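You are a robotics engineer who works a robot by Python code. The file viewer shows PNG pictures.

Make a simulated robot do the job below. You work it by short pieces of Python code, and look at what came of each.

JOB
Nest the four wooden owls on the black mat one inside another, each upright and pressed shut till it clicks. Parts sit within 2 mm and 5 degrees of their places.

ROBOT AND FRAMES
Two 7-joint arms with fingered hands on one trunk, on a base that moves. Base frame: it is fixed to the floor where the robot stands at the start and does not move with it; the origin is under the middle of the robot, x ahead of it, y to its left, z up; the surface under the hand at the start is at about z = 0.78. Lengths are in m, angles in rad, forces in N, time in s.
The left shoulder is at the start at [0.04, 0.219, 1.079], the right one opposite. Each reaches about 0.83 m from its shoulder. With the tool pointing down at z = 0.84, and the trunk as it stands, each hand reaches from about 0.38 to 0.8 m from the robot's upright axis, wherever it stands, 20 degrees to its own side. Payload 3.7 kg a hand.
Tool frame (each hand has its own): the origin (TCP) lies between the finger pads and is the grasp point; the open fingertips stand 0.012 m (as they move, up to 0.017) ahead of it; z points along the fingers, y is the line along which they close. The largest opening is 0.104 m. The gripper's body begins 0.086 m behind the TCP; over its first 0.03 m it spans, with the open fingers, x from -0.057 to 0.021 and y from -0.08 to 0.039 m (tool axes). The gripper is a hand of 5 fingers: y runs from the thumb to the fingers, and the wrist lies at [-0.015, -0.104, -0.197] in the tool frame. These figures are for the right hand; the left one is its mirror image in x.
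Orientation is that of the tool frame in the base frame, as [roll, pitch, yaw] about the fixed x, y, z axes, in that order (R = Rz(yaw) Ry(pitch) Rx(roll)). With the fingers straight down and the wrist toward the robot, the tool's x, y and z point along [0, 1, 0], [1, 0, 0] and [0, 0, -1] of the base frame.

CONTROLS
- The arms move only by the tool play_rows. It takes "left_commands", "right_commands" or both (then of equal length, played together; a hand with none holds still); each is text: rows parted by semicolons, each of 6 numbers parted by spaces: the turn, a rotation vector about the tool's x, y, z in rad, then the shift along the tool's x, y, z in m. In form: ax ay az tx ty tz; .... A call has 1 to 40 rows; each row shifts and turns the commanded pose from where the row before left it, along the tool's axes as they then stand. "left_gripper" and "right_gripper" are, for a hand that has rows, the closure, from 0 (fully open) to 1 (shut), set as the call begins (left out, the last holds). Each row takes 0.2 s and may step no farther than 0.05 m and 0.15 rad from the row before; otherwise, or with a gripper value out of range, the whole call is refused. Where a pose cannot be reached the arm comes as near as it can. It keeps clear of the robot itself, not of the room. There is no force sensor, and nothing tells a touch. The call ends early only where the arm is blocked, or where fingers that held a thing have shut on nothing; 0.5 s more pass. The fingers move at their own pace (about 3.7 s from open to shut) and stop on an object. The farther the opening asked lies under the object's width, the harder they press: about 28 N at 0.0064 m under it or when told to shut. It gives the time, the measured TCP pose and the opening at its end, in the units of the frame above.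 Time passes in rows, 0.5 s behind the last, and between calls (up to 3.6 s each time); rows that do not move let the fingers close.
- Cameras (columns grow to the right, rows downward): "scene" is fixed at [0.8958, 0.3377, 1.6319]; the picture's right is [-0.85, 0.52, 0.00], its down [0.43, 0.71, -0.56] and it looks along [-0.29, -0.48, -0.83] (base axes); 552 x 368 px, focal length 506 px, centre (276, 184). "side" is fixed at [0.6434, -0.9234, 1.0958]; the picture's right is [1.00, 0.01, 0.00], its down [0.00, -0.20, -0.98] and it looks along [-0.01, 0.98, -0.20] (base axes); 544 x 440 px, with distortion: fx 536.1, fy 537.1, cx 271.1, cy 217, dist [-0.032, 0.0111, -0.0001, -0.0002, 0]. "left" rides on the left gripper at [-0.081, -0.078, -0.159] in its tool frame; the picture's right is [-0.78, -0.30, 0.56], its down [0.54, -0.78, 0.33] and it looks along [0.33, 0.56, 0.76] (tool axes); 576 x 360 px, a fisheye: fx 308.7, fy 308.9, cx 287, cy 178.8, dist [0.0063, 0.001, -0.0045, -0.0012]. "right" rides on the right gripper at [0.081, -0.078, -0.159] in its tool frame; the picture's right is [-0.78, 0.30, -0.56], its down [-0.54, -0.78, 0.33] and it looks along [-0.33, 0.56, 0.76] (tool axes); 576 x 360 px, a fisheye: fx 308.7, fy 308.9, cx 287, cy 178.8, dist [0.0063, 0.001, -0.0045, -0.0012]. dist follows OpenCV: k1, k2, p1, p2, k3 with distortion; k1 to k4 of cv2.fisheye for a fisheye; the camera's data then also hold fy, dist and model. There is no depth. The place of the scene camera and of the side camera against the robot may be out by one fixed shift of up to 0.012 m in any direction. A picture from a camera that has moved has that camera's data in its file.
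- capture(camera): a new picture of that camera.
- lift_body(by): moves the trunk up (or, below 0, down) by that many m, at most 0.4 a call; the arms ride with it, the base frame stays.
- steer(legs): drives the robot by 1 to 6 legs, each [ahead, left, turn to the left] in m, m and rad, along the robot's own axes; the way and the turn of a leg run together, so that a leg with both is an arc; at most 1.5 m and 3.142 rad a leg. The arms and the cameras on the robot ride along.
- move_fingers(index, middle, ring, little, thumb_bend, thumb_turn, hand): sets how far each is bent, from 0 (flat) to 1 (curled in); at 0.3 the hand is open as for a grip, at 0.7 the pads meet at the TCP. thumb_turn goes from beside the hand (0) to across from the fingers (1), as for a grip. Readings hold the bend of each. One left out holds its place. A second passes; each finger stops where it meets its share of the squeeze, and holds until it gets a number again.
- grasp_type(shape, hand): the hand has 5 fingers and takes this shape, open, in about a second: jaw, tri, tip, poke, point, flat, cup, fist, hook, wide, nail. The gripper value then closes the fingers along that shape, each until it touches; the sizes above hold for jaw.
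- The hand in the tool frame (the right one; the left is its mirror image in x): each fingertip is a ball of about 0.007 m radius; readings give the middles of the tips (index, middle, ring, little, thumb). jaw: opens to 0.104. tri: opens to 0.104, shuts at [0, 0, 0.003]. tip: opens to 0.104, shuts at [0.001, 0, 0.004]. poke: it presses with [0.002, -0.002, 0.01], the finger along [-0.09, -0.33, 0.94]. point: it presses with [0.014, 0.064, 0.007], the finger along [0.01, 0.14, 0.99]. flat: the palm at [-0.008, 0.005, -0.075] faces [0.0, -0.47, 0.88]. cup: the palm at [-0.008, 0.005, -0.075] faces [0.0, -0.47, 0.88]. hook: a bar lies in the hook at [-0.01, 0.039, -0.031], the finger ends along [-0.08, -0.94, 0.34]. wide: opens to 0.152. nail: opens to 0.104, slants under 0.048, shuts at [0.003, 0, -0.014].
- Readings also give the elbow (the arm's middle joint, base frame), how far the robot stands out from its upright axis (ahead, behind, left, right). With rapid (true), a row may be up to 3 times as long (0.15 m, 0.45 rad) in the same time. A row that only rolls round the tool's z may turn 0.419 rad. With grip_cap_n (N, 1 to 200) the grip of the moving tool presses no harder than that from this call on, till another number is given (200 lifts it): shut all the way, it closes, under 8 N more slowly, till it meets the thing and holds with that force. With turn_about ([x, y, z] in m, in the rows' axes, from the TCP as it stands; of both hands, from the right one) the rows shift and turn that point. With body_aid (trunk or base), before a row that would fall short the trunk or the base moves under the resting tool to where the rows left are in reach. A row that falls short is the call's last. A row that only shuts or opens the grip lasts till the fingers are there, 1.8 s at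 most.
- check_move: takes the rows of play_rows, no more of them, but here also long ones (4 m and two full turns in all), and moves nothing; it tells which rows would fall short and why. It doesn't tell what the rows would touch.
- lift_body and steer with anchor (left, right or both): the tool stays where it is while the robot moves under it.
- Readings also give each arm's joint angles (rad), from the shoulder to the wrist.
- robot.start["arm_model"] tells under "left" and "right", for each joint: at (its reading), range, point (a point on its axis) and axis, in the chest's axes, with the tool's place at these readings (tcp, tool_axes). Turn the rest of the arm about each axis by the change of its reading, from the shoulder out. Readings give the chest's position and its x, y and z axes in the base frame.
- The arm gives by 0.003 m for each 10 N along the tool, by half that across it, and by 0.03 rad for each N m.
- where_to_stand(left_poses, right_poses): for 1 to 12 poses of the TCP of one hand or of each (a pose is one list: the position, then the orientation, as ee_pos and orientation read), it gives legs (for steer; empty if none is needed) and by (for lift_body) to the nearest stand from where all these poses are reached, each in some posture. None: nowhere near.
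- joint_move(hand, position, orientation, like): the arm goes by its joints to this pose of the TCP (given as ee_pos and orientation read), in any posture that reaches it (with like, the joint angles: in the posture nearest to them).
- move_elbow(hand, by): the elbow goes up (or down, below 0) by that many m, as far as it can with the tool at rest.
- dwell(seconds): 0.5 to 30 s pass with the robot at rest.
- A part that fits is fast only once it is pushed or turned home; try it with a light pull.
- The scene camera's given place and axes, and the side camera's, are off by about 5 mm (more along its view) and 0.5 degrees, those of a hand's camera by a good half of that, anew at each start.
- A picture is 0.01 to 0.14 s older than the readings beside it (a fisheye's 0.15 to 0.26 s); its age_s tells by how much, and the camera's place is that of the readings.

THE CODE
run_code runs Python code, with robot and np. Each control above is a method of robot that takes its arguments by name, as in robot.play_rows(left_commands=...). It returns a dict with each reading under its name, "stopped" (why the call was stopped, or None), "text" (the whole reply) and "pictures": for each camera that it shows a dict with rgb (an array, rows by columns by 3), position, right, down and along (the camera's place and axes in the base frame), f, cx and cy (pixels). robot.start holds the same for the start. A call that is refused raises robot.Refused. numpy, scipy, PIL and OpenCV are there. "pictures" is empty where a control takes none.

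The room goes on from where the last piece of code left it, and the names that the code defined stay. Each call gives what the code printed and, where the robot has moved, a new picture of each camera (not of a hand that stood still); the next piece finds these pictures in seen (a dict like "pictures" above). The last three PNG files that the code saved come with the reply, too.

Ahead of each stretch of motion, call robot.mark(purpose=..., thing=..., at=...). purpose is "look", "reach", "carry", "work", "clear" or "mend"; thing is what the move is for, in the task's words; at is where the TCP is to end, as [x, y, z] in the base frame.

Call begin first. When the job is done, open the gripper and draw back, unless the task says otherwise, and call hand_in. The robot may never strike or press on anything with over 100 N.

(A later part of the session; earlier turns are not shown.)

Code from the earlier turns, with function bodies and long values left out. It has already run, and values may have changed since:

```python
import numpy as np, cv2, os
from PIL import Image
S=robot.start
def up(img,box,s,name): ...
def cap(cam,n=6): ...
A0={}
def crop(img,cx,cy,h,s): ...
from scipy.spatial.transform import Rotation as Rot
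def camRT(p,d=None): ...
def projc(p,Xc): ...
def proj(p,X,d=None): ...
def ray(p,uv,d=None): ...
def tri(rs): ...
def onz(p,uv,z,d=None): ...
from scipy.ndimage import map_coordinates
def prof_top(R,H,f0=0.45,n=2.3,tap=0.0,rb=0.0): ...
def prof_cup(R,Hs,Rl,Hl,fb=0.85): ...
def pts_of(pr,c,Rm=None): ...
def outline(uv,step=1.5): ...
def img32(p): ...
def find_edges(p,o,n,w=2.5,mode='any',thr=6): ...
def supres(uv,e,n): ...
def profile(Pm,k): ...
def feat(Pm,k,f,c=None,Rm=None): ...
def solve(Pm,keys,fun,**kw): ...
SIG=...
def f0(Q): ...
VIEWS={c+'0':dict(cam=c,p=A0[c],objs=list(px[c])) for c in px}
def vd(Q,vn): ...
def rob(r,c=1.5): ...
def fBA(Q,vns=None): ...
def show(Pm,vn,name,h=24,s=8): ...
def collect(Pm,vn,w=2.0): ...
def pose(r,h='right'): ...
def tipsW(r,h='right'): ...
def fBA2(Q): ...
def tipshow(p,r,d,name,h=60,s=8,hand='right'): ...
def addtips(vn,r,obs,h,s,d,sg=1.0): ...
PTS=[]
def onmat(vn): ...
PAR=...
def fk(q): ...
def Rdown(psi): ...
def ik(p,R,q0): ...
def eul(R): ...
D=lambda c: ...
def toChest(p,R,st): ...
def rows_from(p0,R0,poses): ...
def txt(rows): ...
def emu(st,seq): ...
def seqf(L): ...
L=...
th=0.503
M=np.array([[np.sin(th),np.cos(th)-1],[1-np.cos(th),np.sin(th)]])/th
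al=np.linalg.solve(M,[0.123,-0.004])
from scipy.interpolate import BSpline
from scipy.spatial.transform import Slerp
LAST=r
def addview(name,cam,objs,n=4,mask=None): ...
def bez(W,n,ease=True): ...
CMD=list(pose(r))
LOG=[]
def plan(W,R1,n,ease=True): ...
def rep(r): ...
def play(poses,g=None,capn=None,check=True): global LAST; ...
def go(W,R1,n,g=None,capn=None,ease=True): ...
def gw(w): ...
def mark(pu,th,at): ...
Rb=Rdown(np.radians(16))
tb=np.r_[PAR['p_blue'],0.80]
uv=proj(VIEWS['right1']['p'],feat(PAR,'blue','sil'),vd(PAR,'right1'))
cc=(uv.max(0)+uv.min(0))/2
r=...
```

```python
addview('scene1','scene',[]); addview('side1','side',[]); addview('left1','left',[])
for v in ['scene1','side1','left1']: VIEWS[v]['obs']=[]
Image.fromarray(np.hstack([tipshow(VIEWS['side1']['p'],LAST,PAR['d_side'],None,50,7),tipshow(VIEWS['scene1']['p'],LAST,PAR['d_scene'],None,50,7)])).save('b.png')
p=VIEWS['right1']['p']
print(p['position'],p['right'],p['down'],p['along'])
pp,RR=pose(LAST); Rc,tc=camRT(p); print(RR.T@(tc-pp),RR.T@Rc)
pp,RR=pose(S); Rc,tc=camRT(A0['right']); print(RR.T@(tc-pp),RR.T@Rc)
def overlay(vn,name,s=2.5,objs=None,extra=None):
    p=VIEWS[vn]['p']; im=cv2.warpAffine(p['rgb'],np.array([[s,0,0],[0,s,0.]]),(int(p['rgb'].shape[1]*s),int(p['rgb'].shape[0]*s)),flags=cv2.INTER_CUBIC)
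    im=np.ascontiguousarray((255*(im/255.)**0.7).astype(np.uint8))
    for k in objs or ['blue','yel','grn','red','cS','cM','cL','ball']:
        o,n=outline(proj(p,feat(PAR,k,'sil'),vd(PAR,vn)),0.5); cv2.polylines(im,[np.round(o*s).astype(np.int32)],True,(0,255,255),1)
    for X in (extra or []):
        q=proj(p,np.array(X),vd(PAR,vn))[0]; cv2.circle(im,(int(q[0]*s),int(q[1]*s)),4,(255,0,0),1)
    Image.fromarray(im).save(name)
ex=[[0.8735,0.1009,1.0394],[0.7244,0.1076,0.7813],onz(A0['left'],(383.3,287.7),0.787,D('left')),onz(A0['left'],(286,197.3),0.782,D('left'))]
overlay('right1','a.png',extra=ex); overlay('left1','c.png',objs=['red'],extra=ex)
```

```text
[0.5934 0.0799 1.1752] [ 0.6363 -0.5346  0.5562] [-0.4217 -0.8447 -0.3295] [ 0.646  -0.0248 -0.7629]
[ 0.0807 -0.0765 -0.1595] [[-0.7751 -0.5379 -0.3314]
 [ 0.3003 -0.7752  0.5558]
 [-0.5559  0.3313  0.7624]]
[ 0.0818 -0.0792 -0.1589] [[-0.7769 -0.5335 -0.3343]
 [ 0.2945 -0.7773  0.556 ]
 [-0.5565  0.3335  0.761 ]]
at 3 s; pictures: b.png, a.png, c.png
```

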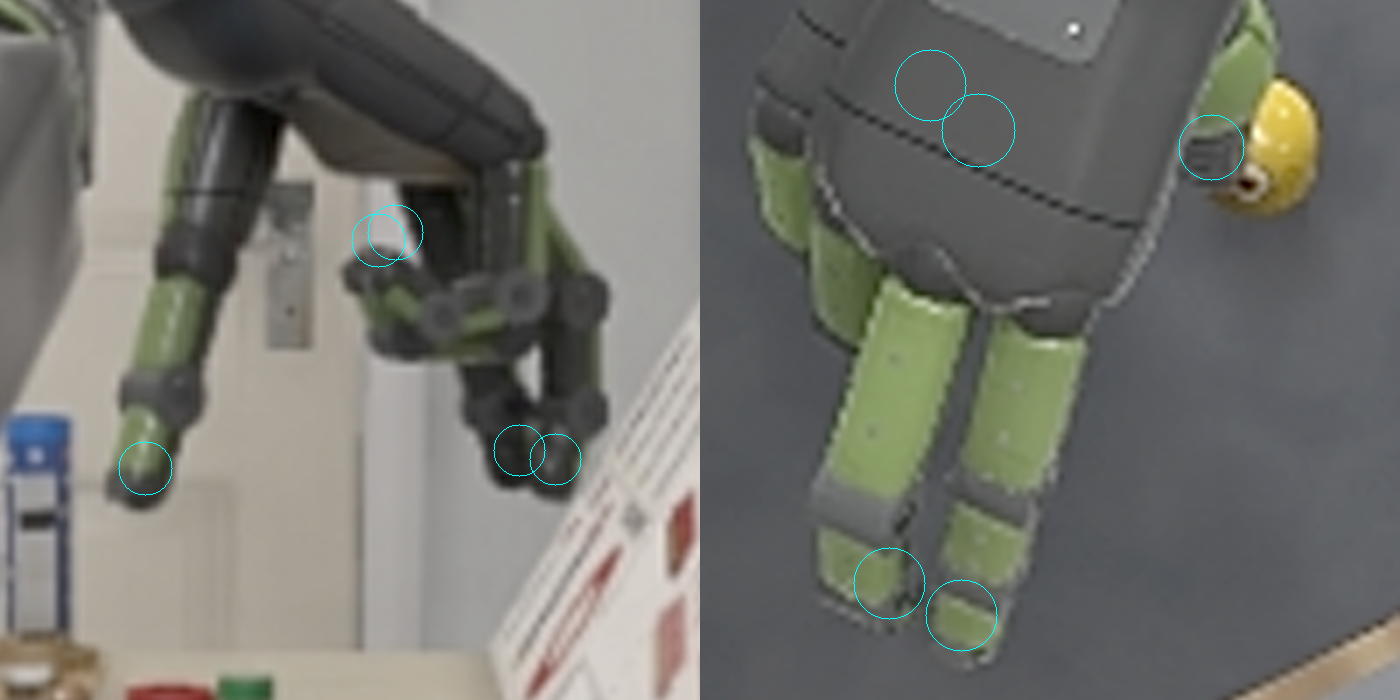

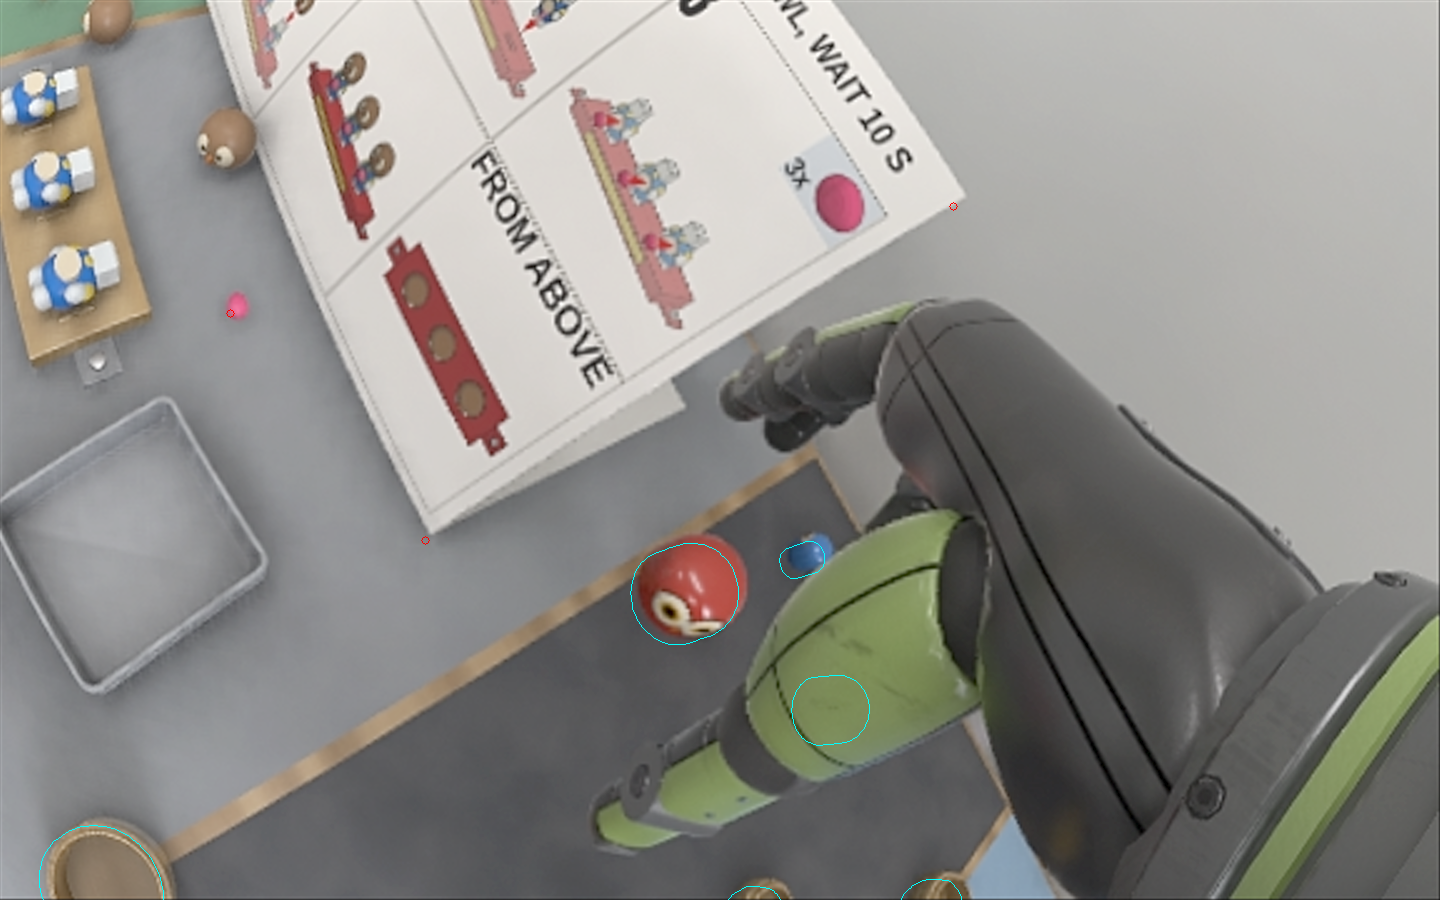

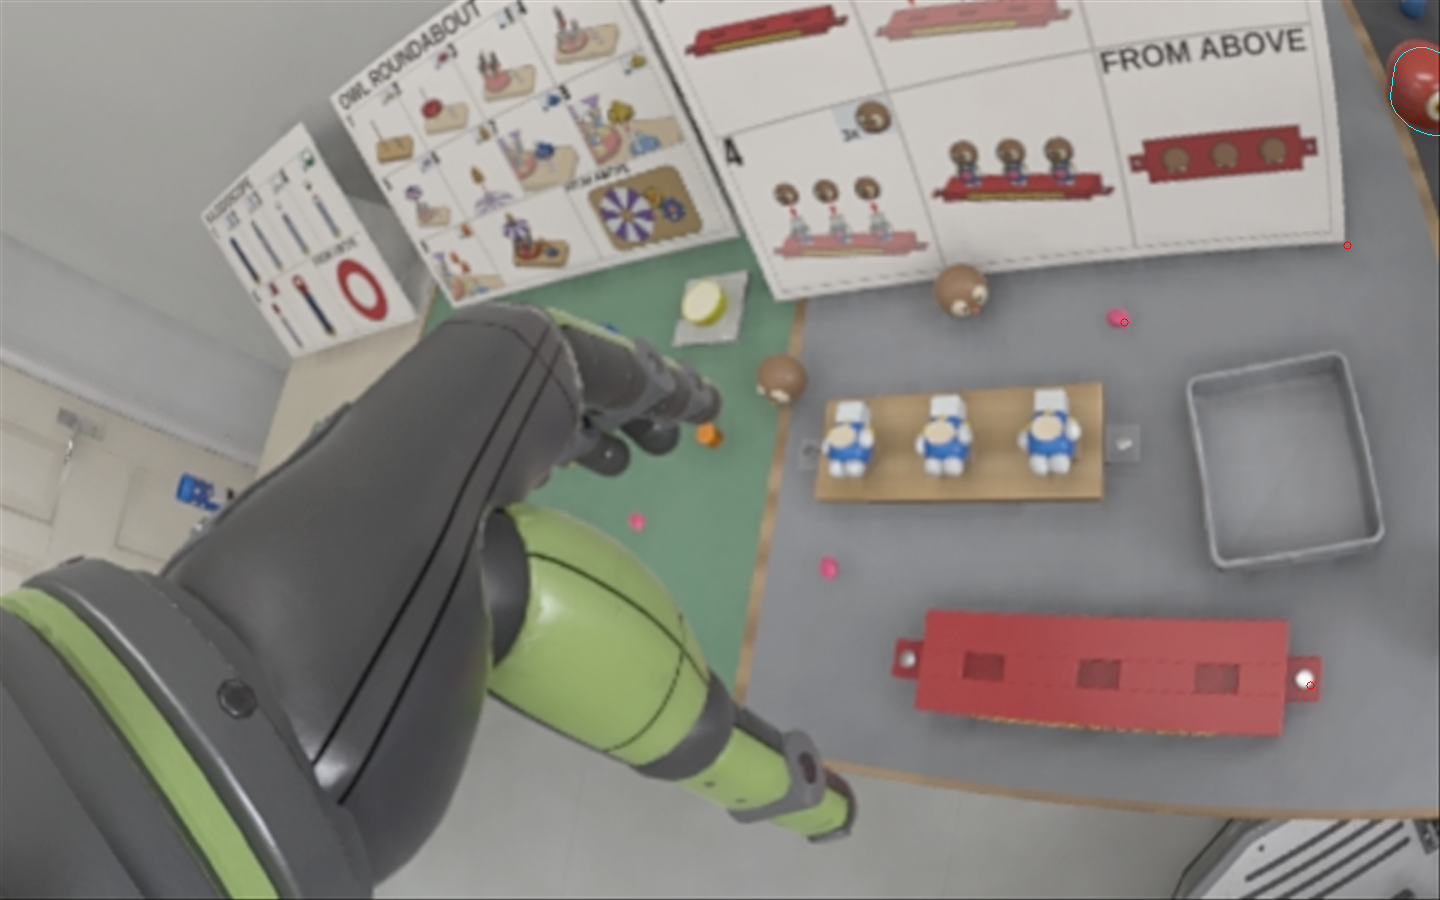

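```python
def orth(R): u,s,vt=np.linalg.svd(R); return u@vt
MR=orth(np.array([[-0.776,-0.536,-0.333],[0.2975,-0.7763,0.556],[-0.5562,0.3322,0.7617]])); Mt=np.array([0.081,-0.078,-0.159])
def mount(p,pp,RR):
    p['given']=camRT(p); Rc=RR@MR
    p['position']=pp+RR@Mt; p['right'],p['down'],p['along']=Rc[:,0],Rc[:,1],Rc[:,2]; p['tool']=(pp.copy(),RR.copy())
mount(VIEWS['right0']['p'],*pose(S)); mount(VIEWS['right1']['p'],*pose(LAST))
PAR['e_right0']=np.zeros(6); VIEWS['right0']['esig']=np.r_[[0.004]*3,[0.004]*3]
SIG['left']=np.r_[[0.007]*3,[0.005]*3]
TIPC=[(np.array(S['right_fingertips'][i]),uv,sg) for i,(vn,X,uv,sg) in zip([0,1,2,4],PTS[:4])]
PTS=[(vn,X,uv,3.0) for vn,X,uv,sg in PTS[4:]]
addtips('side1',LAST,{4:(142,480),0:(553,472),1:(515,463)},50,7,PAR['d_side'],0.8)
addtips('scene1',LAST,{4:(1212-700,152)},50,7,PAR['d_scene'],1.0)
TOOLCAM=dict(A0['right']); TOOLCAM.update(position=Mt,right=MR[:,0],down=MR[:,1],along=MR[:,2])
def fBA3(Q):
    return np.r_[fBA2(Q),np.concatenate([(proj(TOOLCAM,X,Q['d_right'])[0]-uv)/sg for X,uv,sg in TIPC])]
def align(vn,uvs):
    # start value for a view's own offset from rough centres
    def f(Q):
        r=[]
        for k,c in uvs.items():
            uv=proj(VIEWS[vn]['p'],feat(Q,k,'sil'),vd(Q,vn)); r.append((uv.max(0)+uv.min(0))/2-c)
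        return np.r_[np.concatenate(r),Q['e_'+vn]/0.02]
    PAR['e_'+vn]=solve(PAR,['e_'+vn],f)[0]['e_'+vn]
align('right1',{'red':(276.7,234.5),'blue':(324,220.8)})
VIEWS['right1']['objs']=['red','blue','cL']
VIEWS['right1']['mask']=lambda k,e:(e[:,0]+e[:,1]<550) if k=='blue' else np.ones(len(e),bool)
collect(PAR,'right1',1.5)
PAR,sd,r_=solve(PAR,list(PAR),fBA3,max_nfev=10)
for k in sd: print(k,PAR[k],sd[k])
show(PAR,'right1','a.png',32,6)
tb=np.r_[PAR['p_blue'],0.80]
c=robot.check_move(right_commands=txt(rows_from(*CMD,[(tb+[0.005,0,0.04],Rb),(tb+[0.005,0,-0.005],Rb)])))['text']; print(c)
if np.linalg.norm(tb[:2]-[0.9325,-0.028])<0.006 and c.startswith('every'):
    mark('reach','smallest (blue) owl',tb)
    r=go([[0.78,-0.03,0.96],[0.915,-0.032,0.90],tb+[-0.003,0,0.032]],Rb,12,g=gw(0.040))
```

```text
zt [0.7812] [0.0013]
dome [0.467  2.5556 0.0222] [0.0736 0.3391 0.0086]
fb [0.7387] [0.0159]
s_blue [0.0106 0.0274 0.7297] [0.0002 0.0008 0.0836]
s_yel [0.0173 0.0284] [0.0001 0.0007]
s_grn [0.023 0.035] [0.0002 0.0007]
s_red [0.0288 0.042 ] [0.0002 0.0008]
s_cS [0.0173 0.0179 0.0144 0.0219 0.013 ] [0.0002 0.0003 0.0002 0.0002 0.0002]
s_cM [0.0231 0.0241 0.0202 0.0283 0.0189] [0.0002 0.0003 0.0002 0.0003 0.0002]
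s_cL [0.0289 0.0303 0.026  0.0344 0.0247] [0.0002 0.0005 0.0003 0.0005 0.0002]
s_ball [0.0179] [0.0001]
p_blue [ 0.9305 -0.0268] [0.0014 0.0012]
p_yel [ 0.5471 -0.0973] [0.0009 0.0012]
p_grn [ 0.8835 -0.1167] [0.0013 0.0013]
p_red [0.8383 0.006 ] [0.001  0.0011]
p_cS [ 0.7537 -0.1747] [0.001  0.0013]
p_cM [ 0.8581 -0.2898] [0.0015 0.0018]
p_cL [0.491  0.0531] [0.001 0.001]
p_ball [ 0.7177 -0.3433] [0.0013 0.002 ]
d_scene [ 0.011  -0.0011  0.0096  0.0048  0.0116 -0.0001] [0.0026 0.0031 0.0025 0.0028 0.0025 0.0032]
d_side [-0.014  -0.0081  0.0054  0.0011 -0.0038  0.0012] [0.0011 0.0029 0.0012 0.0028 0.0014 0.0043]
d_right [-0.0023 -0.0029 -0.0014  0.0008  0.0019  0.006 ] [0.003  0.0027 0.0028 0.0007 0.0007 0.001 ]
d_left [-0.0024  0.0047 -0.0147 -0.0052  0.0001 -0.0002] [0.0027 0.0022 0.0028 0.0015 0.0017 0.0017]
b_scene [ 0.0623 -0.081 ] [0.0578 0.076 ]
b_side [ 0.0366 -0.0949] [0.0615 0.0738]
b_right [ 0.0661 -0.0021] [0.0586 0.0802]
b_left [ 0.0809 -0.099 ] [0.0556 0.0806]
e_right1 [ 0.0005 -0.0013  0.0003 -0.0002  0.      0.0001] [0.0017 0.0017 0.0018 0.0005 0.0005 0.0005]
e_left1 [ 0.  0. -0.  0. -0. -0.] [0.002  0.002  0.002  0.0005 0.0005 0.0005]
e_right0 [-0.002   0.0009 -0.0026  0.0032 -0.0037 -0.0038] [0.0026 0.0028 0.0024 0.0017 0.0015 0.0011]
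every row is in reach
right fingertips at the last pose, as now bent (base frame): [[0.989, -0.001, 0.792], [0.995, -0.017, 0.791], [0.936, -0.051, 0.848], [0.936, -0.063, 0.851], [0.879, -0.042, 0.793]]
t 6.1 stopped None pos [ 0.9273 -0.0264  0.8314] err mm [-0.2  0.4 -0.6] rot err [0.0007 0.005  0.002 ] w 0.0414
  tips [[0.0092, 0.0271, 0.0037], [-0.0091, 0.027, 0.0036], [0.0, -0.029, 0.003]] q [1.237, 0.634, -0.906, 0.801, -2.265, 1.079, -2.841] chest [0.1246, -0.0053, 1.079] elbow [0.5678, -0.2074, 1.0036]
at 6 s; pictures: scene, right, side, a.png
```

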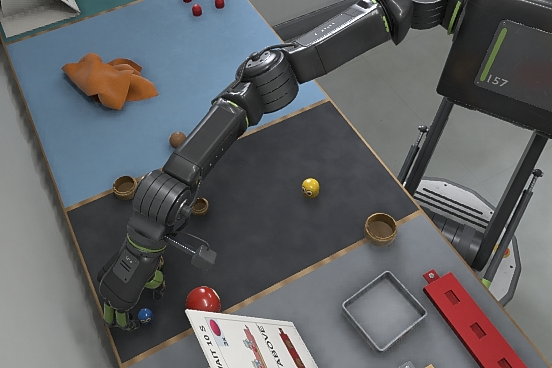

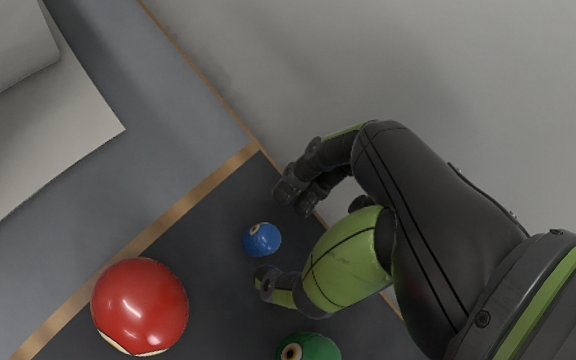

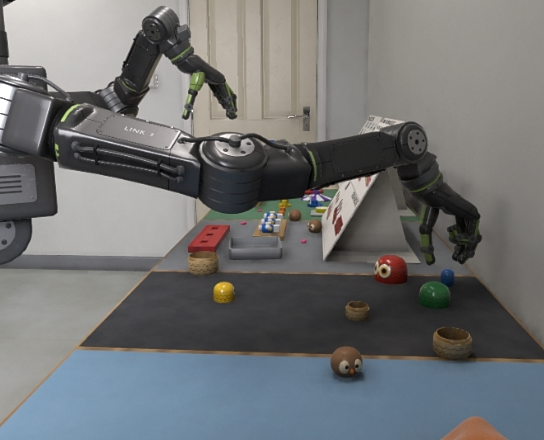

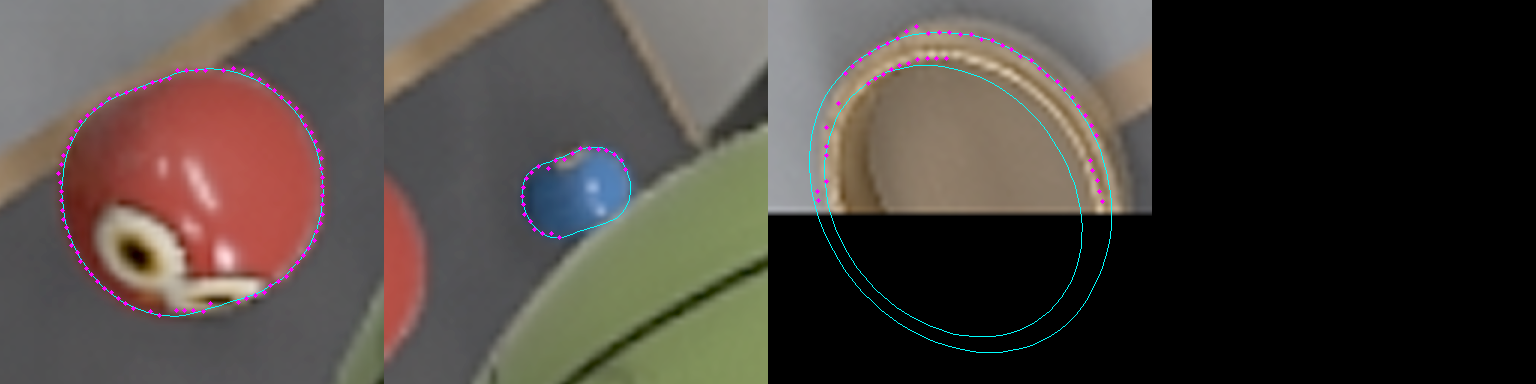

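```python
def bestpose(p):
    pp,RR=pose(LAST); Rc,tc=camRT(p); R2=Rc@MR.T
    Rm=Rot.from_matrix([RR,R2]).mean(weights=[2,1]).as_matrix()
    p2=tc-Rm@Mt
    print('  ee-cmd',np.round((pp-CMD[0])*1e3,1),'cam-cmd',np.round((p2-CMD[0])*1e3,1),'rot ee',np.round(Rot.from_matrix(RR@CMD[1].T).as_rotvec(),4),'rot cam',np.round(Rot.from_matrix(R2@CMD[1].T).as_rotvec(),4))
    return (2*pp+p2)/3,Rm
def snap(i,objs):
    p=addview('right%s'%i,'right',objs); mount(p,*bestpose(p)); VIEWS['right%s'%i]['obs']=[]; VIEWS['right%s'%i]['esig']=np.r_[[0.002]*3,[0.0008]*3]
    for c in('side','scene'):
        addview('%s%s'%(c,i),c,[],2); VIEWS['%s%s'%(c,i)]['obs']=[]
snap(2,['red','blue'])
VIEWS.pop('left1'); PAR.pop('e_left1')
# re-associate the large cup in view 1
Q=dict(PAR); Q['p_cL']=PAR['p_cL']+np.array([0.0045,0.001]); collect(Q,'right1',1.5)
align('right2',{'red':(139.7,306.5),'blue':(261.5,239)})
collect(PAR,'right2',2.5)
for w in (1.5,1.2):
    PAR,sd,r_=solve(PAR,list(PAR),fBA3,max_nfev=8)
    for vn in ['right1','right2']: collect(PAR,vn,w)
PAR,sd,r_=solve(PAR,list(PAR),fBA3,max_nfev=8)
for k in sd: print(k,PAR[k],sd[k])
show(PAR,'right2','a.png',56,6); im=np.array(Image.open('a.png')); Image.fromarray(im[:,:im.shape[1]//2]).save('a.png')
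Image.fromarray(np.hstack([tipshow(VIEWS['side2']['p'],LAST,PAR['d_side'],None,40,9),tipshow(VIEWS['right2']['p'],LAST,PAR['d_right']+PAR['e_right2']*0,None,90,4)])).save('b.png')
show(PAR,'right1','c.png',32,6)
```

```text
ee-cmd [-0.2  0.4 -0.6] cam-cmd [-3.2  1.1 -0.6] rot ee [0.0007 0.005  0.002 ] rot cam [-0.0007  0.0066  0.0013]
zt [0.7813] [0.001]
dome [0.4598 2.4738 0.0236] [0.0589 0.2555 0.0065]
fb [0.751] [0.0147]
s_blue [0.0108 0.0274 0.6612] [0.0001 0.0006 0.0625]
s_yel [0.0174 0.0284] [0.0001 0.0006]
s_grn [0.0231 0.0351] [0.0002 0.0006]
s_red [0.0291 0.042 ] [0.0002 0.0007]
s_cS [0.0173 0.0177 0.0144 0.0218 0.013 ] [0.0001 0.0003 0.0002 0.0002 0.0002]
s_cM [0.0232 0.0239 0.0202 0.0282 0.0189] [0.0001 0.0003 0.0002 0.0002 0.0002]
s_cL [0.0292 0.03   0.0259 0.0343 0.0247] [0.0002 0.0005 0.0003 0.0005 0.0002]
s_ball [0.0179] [0.0001]
p_blue [ 0.9312 -0.0279] [0.0009 0.0008]
p_yel [ 0.5481 -0.0977] [0.0008 0.001 ]
p_grn [ 0.884  -0.1174] [0.0009 0.0009]
p_red [0.839  0.0054] [0.0007 0.0008]
p_cS [ 0.7544 -0.1752] [0.0008 0.001 ]
p_cM [ 0.8585 -0.2904] [0.0011 0.0013]
p_cL [0.4925 0.0531] [0.0008 0.001 ]
p_ball [ 0.7182 -0.3437] [0.0011 0.0014]
d_scene [ 0.0109 -0.0029  0.0112  0.0056  0.0118  0.0013] [0.0025 0.0031 0.0021 0.0028 0.0024 0.0021]
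d_side [-0.014  -0.0071  0.0055  0.001  -0.0034  0.0014] [0.0011 0.0026 0.0011 0.0025 0.0013 0.003 ]
d_right [-0.0022 -0.0058 -0.0013  0.0013  0.0017  0.0041] [0.0026 0.0024 0.0027 0.0006 0.0007 0.0008]
d_left [-0.0015  0.0069 -0.0138 -0.0056 -0.0009  0.0016] [0.0026 0.0021 0.0026 0.0015 0.0016 0.0015]
b_scene [ 0.0348 -0.0727] [0.0549 0.0755]
b_side [ 0.0197 -0.0959] [0.0583 0.0737]
b_right [ 0.0893 -0.0266] [0.0556 0.078 ]
b_left [ 0.0625 -0.0588] [0.0535 0.0801]
e_right1 [-0.0003  0.0006  0.0008  0.0002 -0.0001 -0.0003] [0.0016 0.0015 0.0017 0.0005 0.0005 0.0005]
e_right0 [-0.004   0.0031 -0.0026  0.0034 -0.0046 -0.0011] [0.0025 0.0027 0.0023 0.0016 0.0013 0.001 ]
e_right2 [ 0.0011 -0.0029 -0.0006 -0.0008  0.0006  0.0003] [0.0018 0.0018 0.0018 0.0006 0.0006 0.0007]
at 6 s; pictures: a.png, b.png, c.png
```

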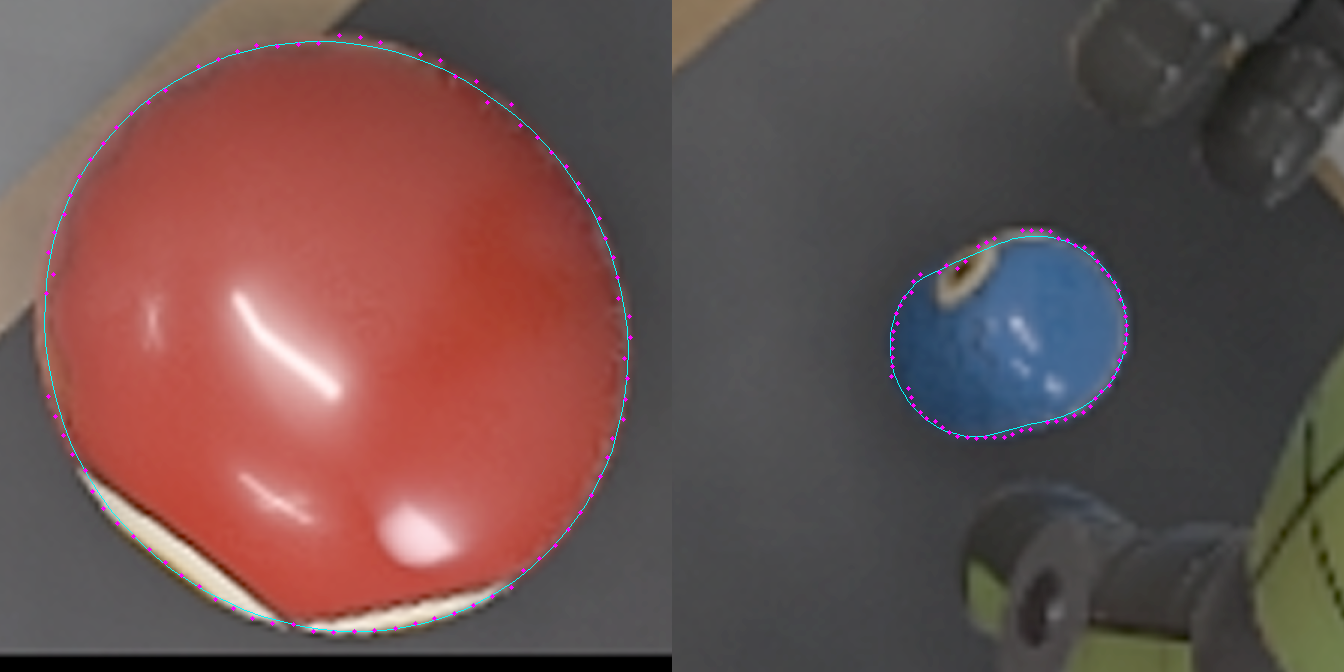

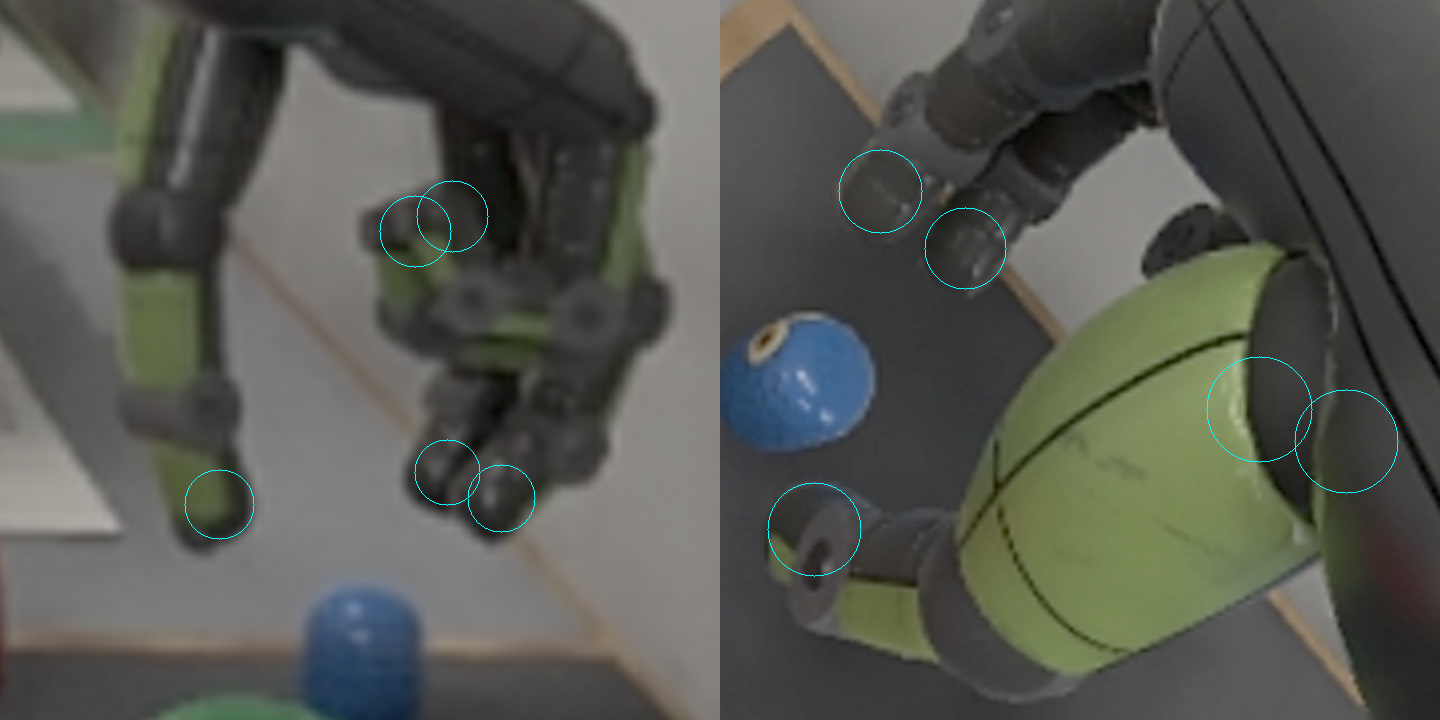

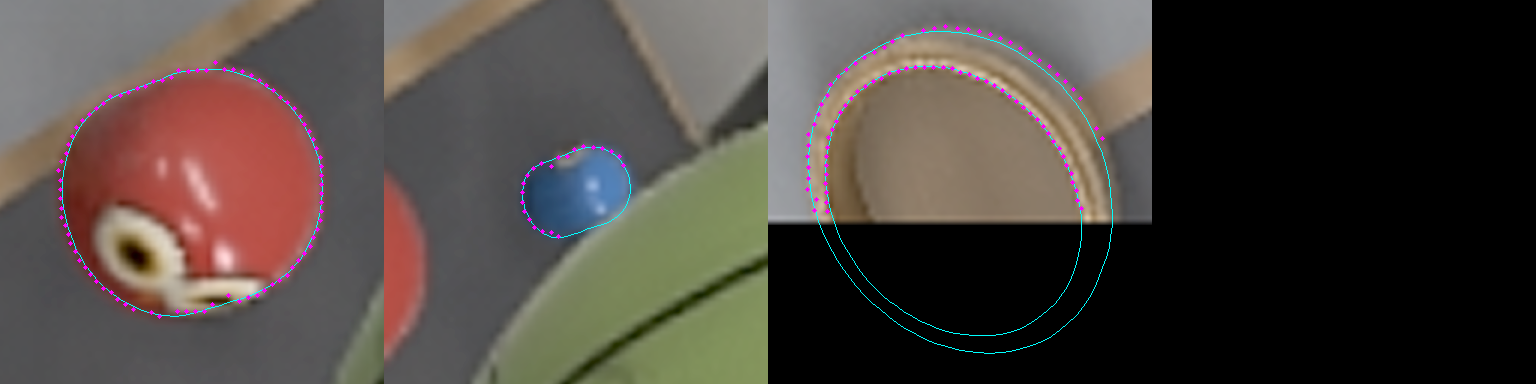

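```python
def toolpose(vn,Q=None):
    Q=Q or PAR
    Rc,tc=camRT(VIEWS[vn]['p'],vd(Q,vn)); Rm,tm=camRT(TOOLCAM,Q['d_right'])
    R=Rc@Rm.T; return tc-R@tm,R
pe,Re=toolpose('right2'); print(pe,pe-CMD[0],Rot.from_matrix(Re@CMD[1].T).as_rotvec())
off=np.array([-0.0015,(pe-CMD[0])[1],-0.0008])
tb=np.r_[PAR['p_blue'],0.8035]-off
print(tb)
r=go([np.r_[tb[:2],0.820],tb],None,5)
r=play([(CMD[0],CMD[1])],g=1.0,capn=8)
```

```text
[ 0.9256 -0.0257  0.8303] [-0.0019  0.0011 -0.0017] [0.0021 0.007  0.0037]
[ 0.9327 -0.029   0.8043]
t 8.4 stopped None pos [ 0.9318 -0.026   0.8062] err mm [-0.9  3.   1.9] rot err [-0.0006  0.0057  0.002 ] w 0.0414
  tips [[0.0092, 0.0271, 0.0037], [-0.0091, 0.027, 0.0036], [0.0, -0.029, 0.003]] q [1.223, 0.595, -0.913, 0.705, -2.255, 1.005, -2.882] chest [0.1246, -0.0052, 1.079] elbow [0.569, -0.1957, 0.9985]
t 10.9 stopped None pos [ 0.9336 -0.0269  0.8069] err mm [0.9 2.1 2.6] rot err [-0.0006  0.0057  0.002 ] w 0.013
  tips [[0.008, 0.0069, 0.0045], [-0.0089, 0.0086, 0.0043], [0.0014, -0.0217, 0.0024]] q [1.227, 0.593, -0.913, 0.702, -2.255, 1.005, -2.885] chest [0.1245, -0.0052, 1.079] elbow [0.5702, -0.1964, 0.9997]
at 11 s; pictures: scene, right, side
```

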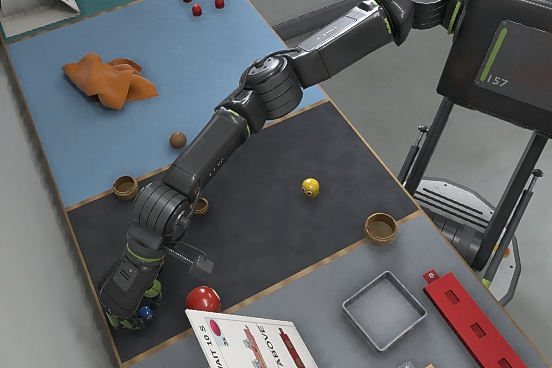

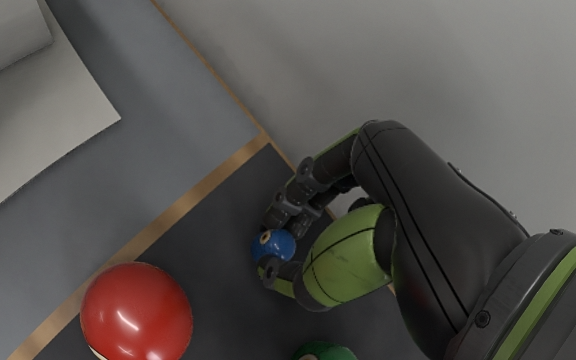

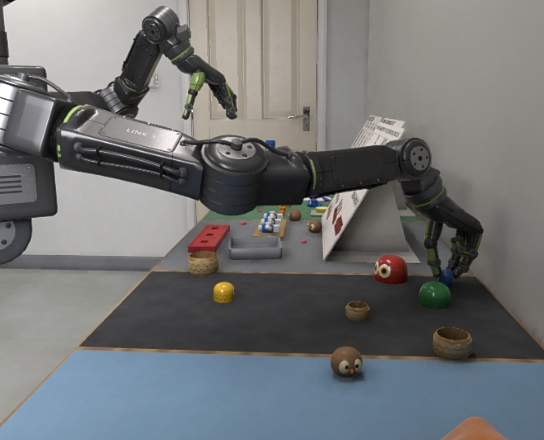

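```python
snap(3,['red'])
def centre_of(vn,k):
    uv=proj(VIEWS[vn]['p'],feat(PAR,k,'sil'),vd(PAR,vn)); return (uv.max(0)+uv.min(0))/2
def fitview(vn,ws=(4,2.5,1.5,1.2)):
    for w in ws:
        collect(PAR,vn,w)
        PAR['e_'+vn]=solve(PAR,['e_'+vn],lambda Q:fBA(Q,[vn]),max_nfev=10)[0]['e_'+vn]
    pe,Re=toolpose(vn); print(vn,'tool',pe,'minus cmd mm',np.round((pe-CMD[0])*1e3,1),Rot.from_matrix(Re@CMD[1].T).as_rotvec())
fitview('right3')
def zoom(vn,X,h,s,gam=0.6):
    p=VIEWS[vn]['p']; c=proj(p,np.array(X),vd(PAR,vn))[0]
    return np.ascontiguousarray((255*(crop(p['rgb'],c[0],c[1],h,s)/255.)**gam).astype(np.uint8)),c
def zoom3(i,X,name,hs=(50,25,25),size=500):
    Image.fromarray(np.hstack([zoom('%s%s'%(c,i),X,h,size/2/h)[0][:size-2,:size-2] for c,h in zip(('right','side','scene'),hs)])).save(name)
zoom3(3,[0.928,-0.028,0.797],'a.png')
zoom3(2,[0.928,-0.028,0.797],'b.png')
```

```text
ee-cmd [0.9 2.1 2.6] cam-cmd [-1.1  1.8  2.4] rot ee [-0.0006  0.0057  0.002 ] rot cam [-0.0001  0.0054 -0.0002]
right3 tool [ 0.9324 -0.0259  0.8062] minus cmd mm [-0.2  3.1  1.9] [0.0011 0.006  0.0012]
at 11 s; pictures: a.png, b.png
```

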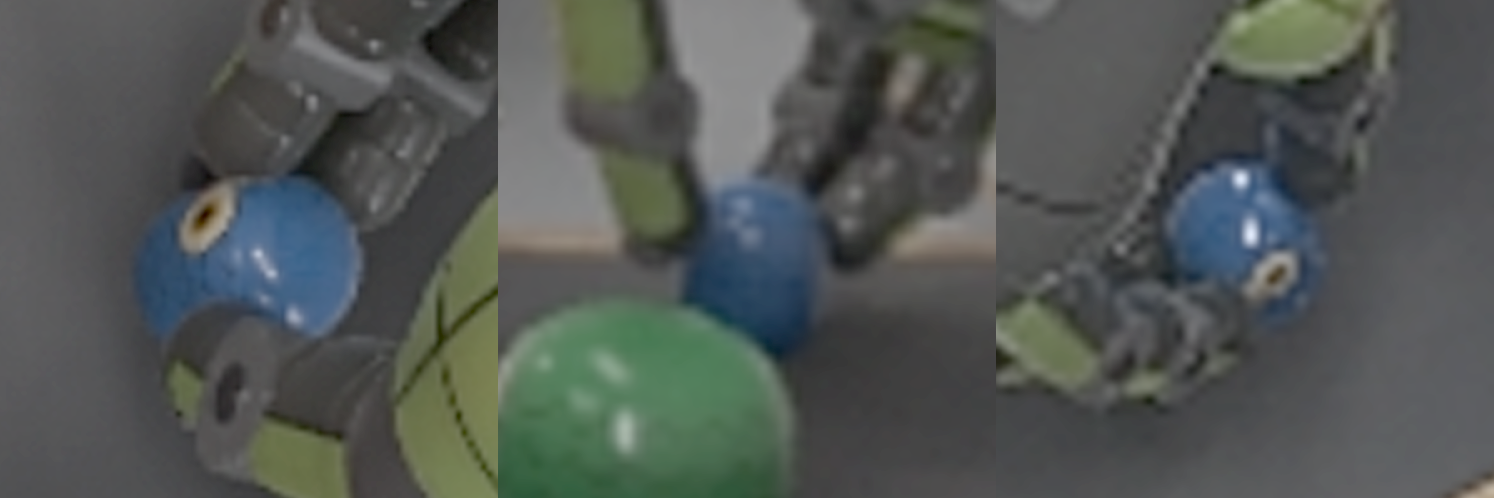

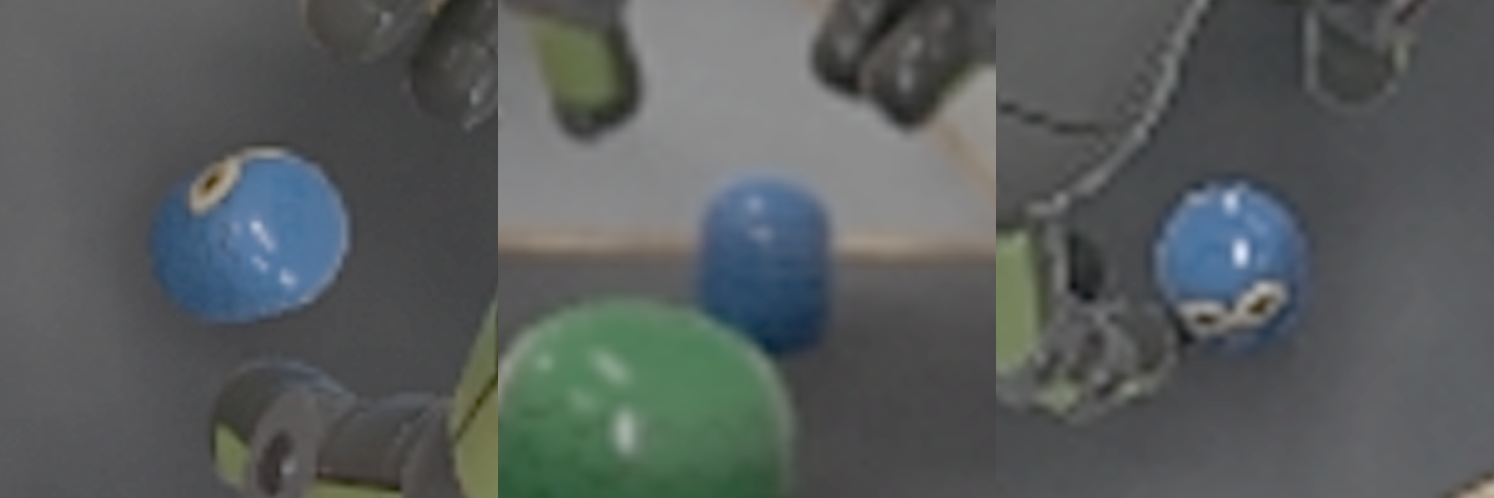

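```python
def finger_balls(r,pe,Re):
    T=np.array(r['right_fingertips']); B=[]
    for i in (0,1):
        a=T[i]; b=np.array([a[0],0.45*a[1]+0.034,-0.035])
        B+=[(a+(b-a)*t,0.009) for t in np.linspace(0,1,8)]
    a=T[4]; b=np.array([0,0.3*a[1]-0.035,-0.06])
    B+=[(a+(b-a)*t,0.0095 if t<0.1 else 0.0125) for t in np.linspace(0,1,12)]
    B+=[(np.array([0,-0.038,-0.07]),0.016),(np.array([0,-0.037,-0.085]),0.018)]
    return [(pe+Re@c,rad) for c,rad in B]
def occl(vn,e,X,balls):
    p=VIEWS[vn]['p']; d=vd(PAR,vn); R,t=camRT(p,d); ok=np.ones(len(e),bool)
    v=X-t; vh=v[:2]/np.linalg.norm(v[:2])
    for c,rad in balls:
        if (c[:2]-X[:2])@vh<0.006:
            q=proj(p,c,d)[0]; dist=np.linalg.norm(c-t) if p.get('model')=='fisheye' else (c-t)@R[:,2]
            ok&=np.linalg.norm(e-q,axis=1)>rad/dist*p['f']
    return ok
COL={'blue':lambda c:c[:,2]>c[:,0]+8,'yel':lambda c:(c[:,0]>c[:,2]*2.2)&(c[:,1]>c[:,2]*2),'grn':lambda c:c[:,1]>c[:,0]+6,'red':lambda c:c[:,0]>c[:,1]*1.6}
def colour_at(p,q): return np.stack([map_coordinates(img32(p)[...,c],[q[:,1],q[:,0]],order=1,mode='nearest') for c in range(3)],1)
def tiltR(t): return Rot.from_rotvec([t[0],t[1],0]).as_matrix()
def fit_held(i,k,c0,t0=(0,0),cams=('right','side','scene'),pr=None,others=(),name='a.png',ws=(4,2.5,1.5,1.2),tsig=0.1,hs=None,colcheck=True,extra=None):
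    pe,Re=toolpose('right%s'%i); balls=finger_balls(VIEWS['right%s'%i]['r'],pe,Re)+list(others)
    if pr is None: pr=profile(PAR,k)
    H={'c':np.array(c0,float),'t':np.array(t0,float)}
    for w in ws:
        ob={}
        for c in cams:
            vn='%s%s'%(c,i); p=VIEWS[vn]['p']
            o,n=outline(proj(p,pts_of(pr,H['c'],tiltR(H['t'])),vd(PAR,vn)),1.0)
            e,ok,g=find_edges(p,o,n,w*(1.5 if c=='right' else 0.8),'any',thr=7)
            ok&=occl(vn,e,H['c'],balls)
            if colcheck: ok&=COL[k](colour_at(p,e-2.5*n))
            if extra: ok&=extra(c,e,n)
            ob[vn]=(e[ok],n[ok])
        def f(Q):
            X=pts_of(pr,Q['c'],tiltR(Q['t']))
            return np.concatenate([rob((supres(proj(VIEWS[vn]['p'],X,vd(PAR,vn)),e,n)+PAR['b_'+VIEWS[vn]['cam']][0])/(0.45 if vn[0]=='r' else 0.3))*0.5 for vn,(e,n) in ob.items() if len(e)]+[(Q['t']-t0)/tsig,(Q['c']-c0)/0.01])
        H,sd,r_=solve(H,['c','t'],f,max_nfev=15)
    ax=tiltR(H['t'])[:,2]
    print(k,'base centre',H['c'],'sd',sd['c'],'tilt deg',np.degrees(H['t']),'sd',np.degrees(sd['t']),'| in tool',Re.T@(H['c']-pe),'axis',Re.T@ax)
    T=[]; rad=max(pr[:,0].max(),pr[:,1].max()*0.55)
    for j,c in enumerate(('right','side','scene')):
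        vn='%s%s'%(c,i); h=hs[j] if hs else (rad*2200+18 if c=='right' else rad*700+14); s=260/h
        im,cc=zoom(vn,H['c']+ax*pr[:,1].max()*0.35,h,s)
        o,n=outline(proj(VIEWS[vn]['p'],pts_of(pr,H['c'],tiltR(H['t'])),vd(PAR,vn)),0.3)
        cv2.polylines(im,[np.round((o-cc+h)*s).astype(np.int32)],True,(0,255,255),1)
        if vn in ob:
            for q in ob[vn][0]: cv2.circle(im,tuple(int(a) for a in np.round((q-cc+h)*s)),2,(255,0,255),-1)
        T.append(im[:518,:518])
    Image.fromarray(np.hstack(T)).save(name)
    return H['c'],H['t']
gball=[(np.r_[PAR['p_grn'],0.7813+z],rr) for z,rr in [(0.008,0.026),(0.016,0.025)]]
cb,tb_=fit_held(3,'blue',[0.9275,-0.028,0.7813],others=gball)
fit_held(2,'blue',[0.9312,-0.028,0.7813],others=gball,name='b.png')
```

```text
blue base centre [ 0.9278 -0.0302  0.7813] sd [0.0003 0.0003 0.0003] tilt deg [1.2364 0.1049] sd [1.4556 1.4214] | in tool [-0.0029 -0.0055  0.0249] axis [-0.0186 -0.0097 -0.9998]
blue base centre [ 0.9315 -0.0281  0.7813] sd [0.0002 0.0003 0.0002] tilt deg [-0.4526 -1.4907] sd [1.0258 0.888 ] | in tool [-0.0042  0.0053  0.0489] axis [ 0.0188 -0.0289 -0.9994]
at 11 s; pictures: a.png, b.png
```

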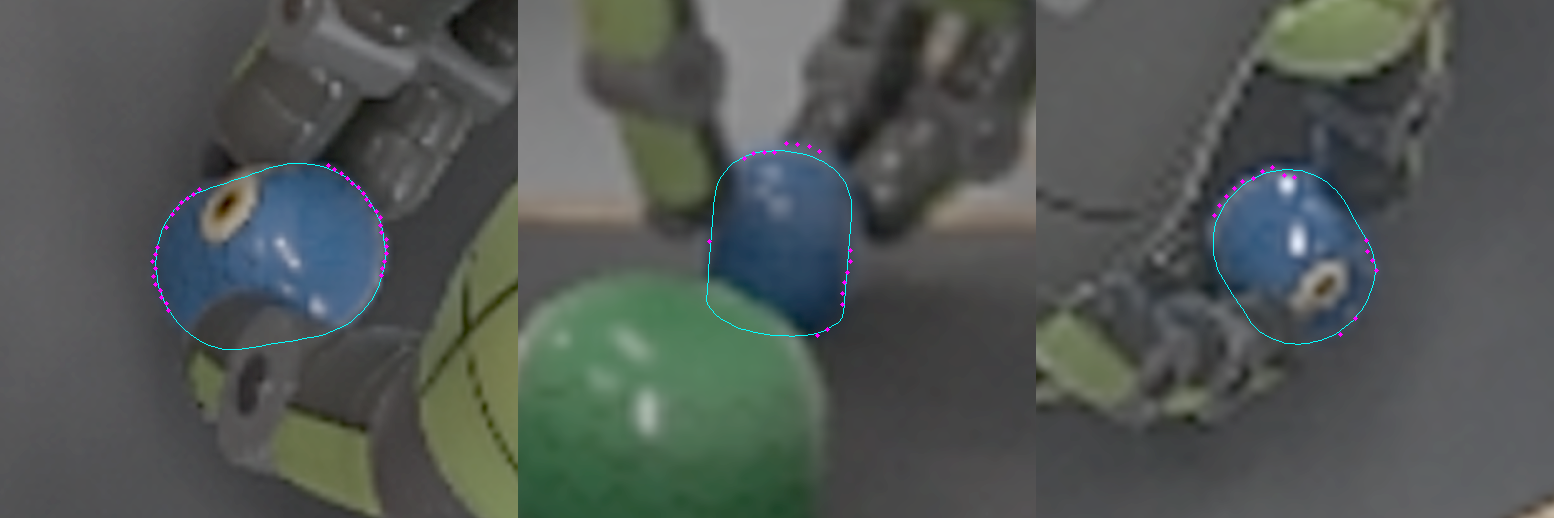

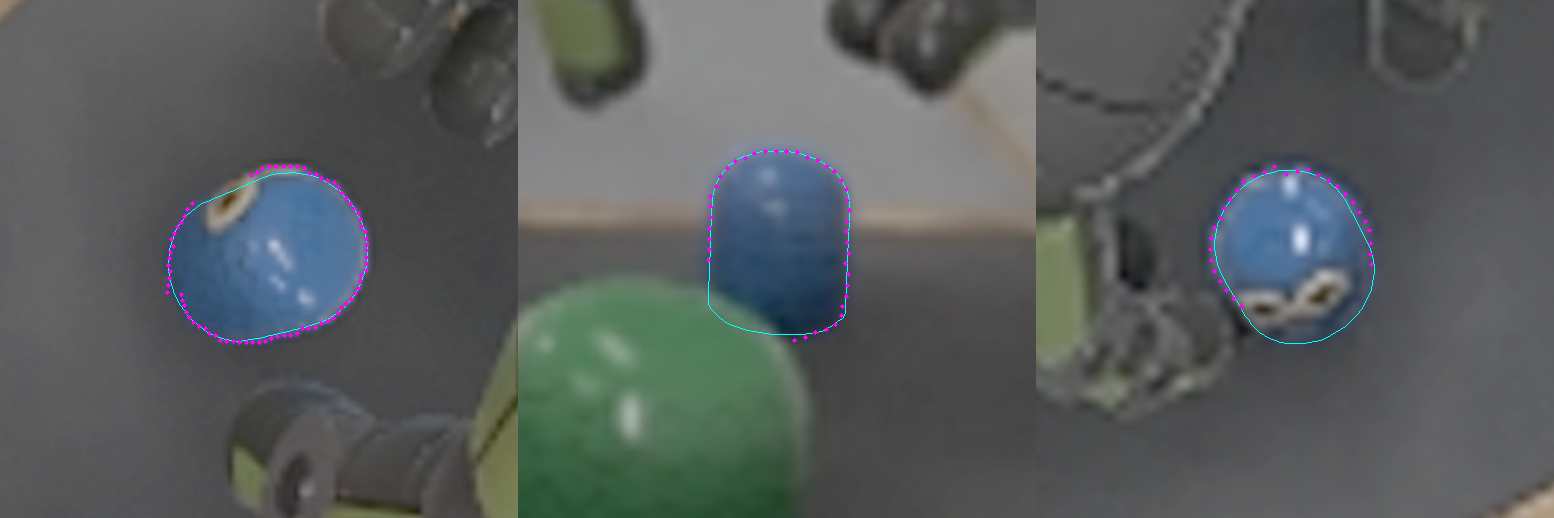

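```python
ZT=PAR['zt'][0]
Rs=Rdown(np.radians(24)); hold=np.array([-0.0029,-0.0055,0.0249])
hov=np.r_[PAR['p_cS'],ZT+0.0218+0.014]-Rs@hold-np.array([-0.001,0.002,0.001])
mark('carry','smallest (blue) owl into the small lower half',hov-[0,0,0.028])
p0=CMD[0].copy()
r=go([p0+[0,0,0.012]],None,3)
if r['right_width']>0.0115:
    r=go([p0+[0,0,0.06],p0+[-0.05,-0.035,0.065],np.r_[hov[:2],0.875],hov],Rs,12)
```

```text
t 11.9 stopped None pos [ 0.9328 -0.0263  0.8162] err mm [ 0.1  2.7 -0.1] rot err [0.0004 0.0059 0.001 ] w 0.013
  tips [[0.008, 0.0069, 0.0045], [-0.0089, 0.0086, 0.0043], [-0.0004, -0.0208, 0.0029]] q [1.241, 0.602, -0.915, 0.716, -2.251, 1.028, -2.882] chest [0.1247, -0.0052, 1.079] elbow [0.5706, -0.1974, 1.0029]
t 14.4 stopped stopped in row 11 (right hand): the held thing left the tool; the commanded pose is now the measured one pos [ 0.7647 -0.1701  0.8537] err mm [ 5.5  2.2 12.7] rot err [ 0.0058  0.0043 -0.0057] w 0.0001
  tips [[0.0088, 0.0033, 0.0032], [-0.0089, 0.0027, 0.0039], [0.0, -0.0095, 0.003]] q [0.777, 1.426, -0.775, 1.785, -1.948, 1.011, -2.662] chest [0.124, -0.0047, 1.0775] elbow [0.4598, -0.4251, 1.0461]
at 14 s; pictures: scene, right, side
```

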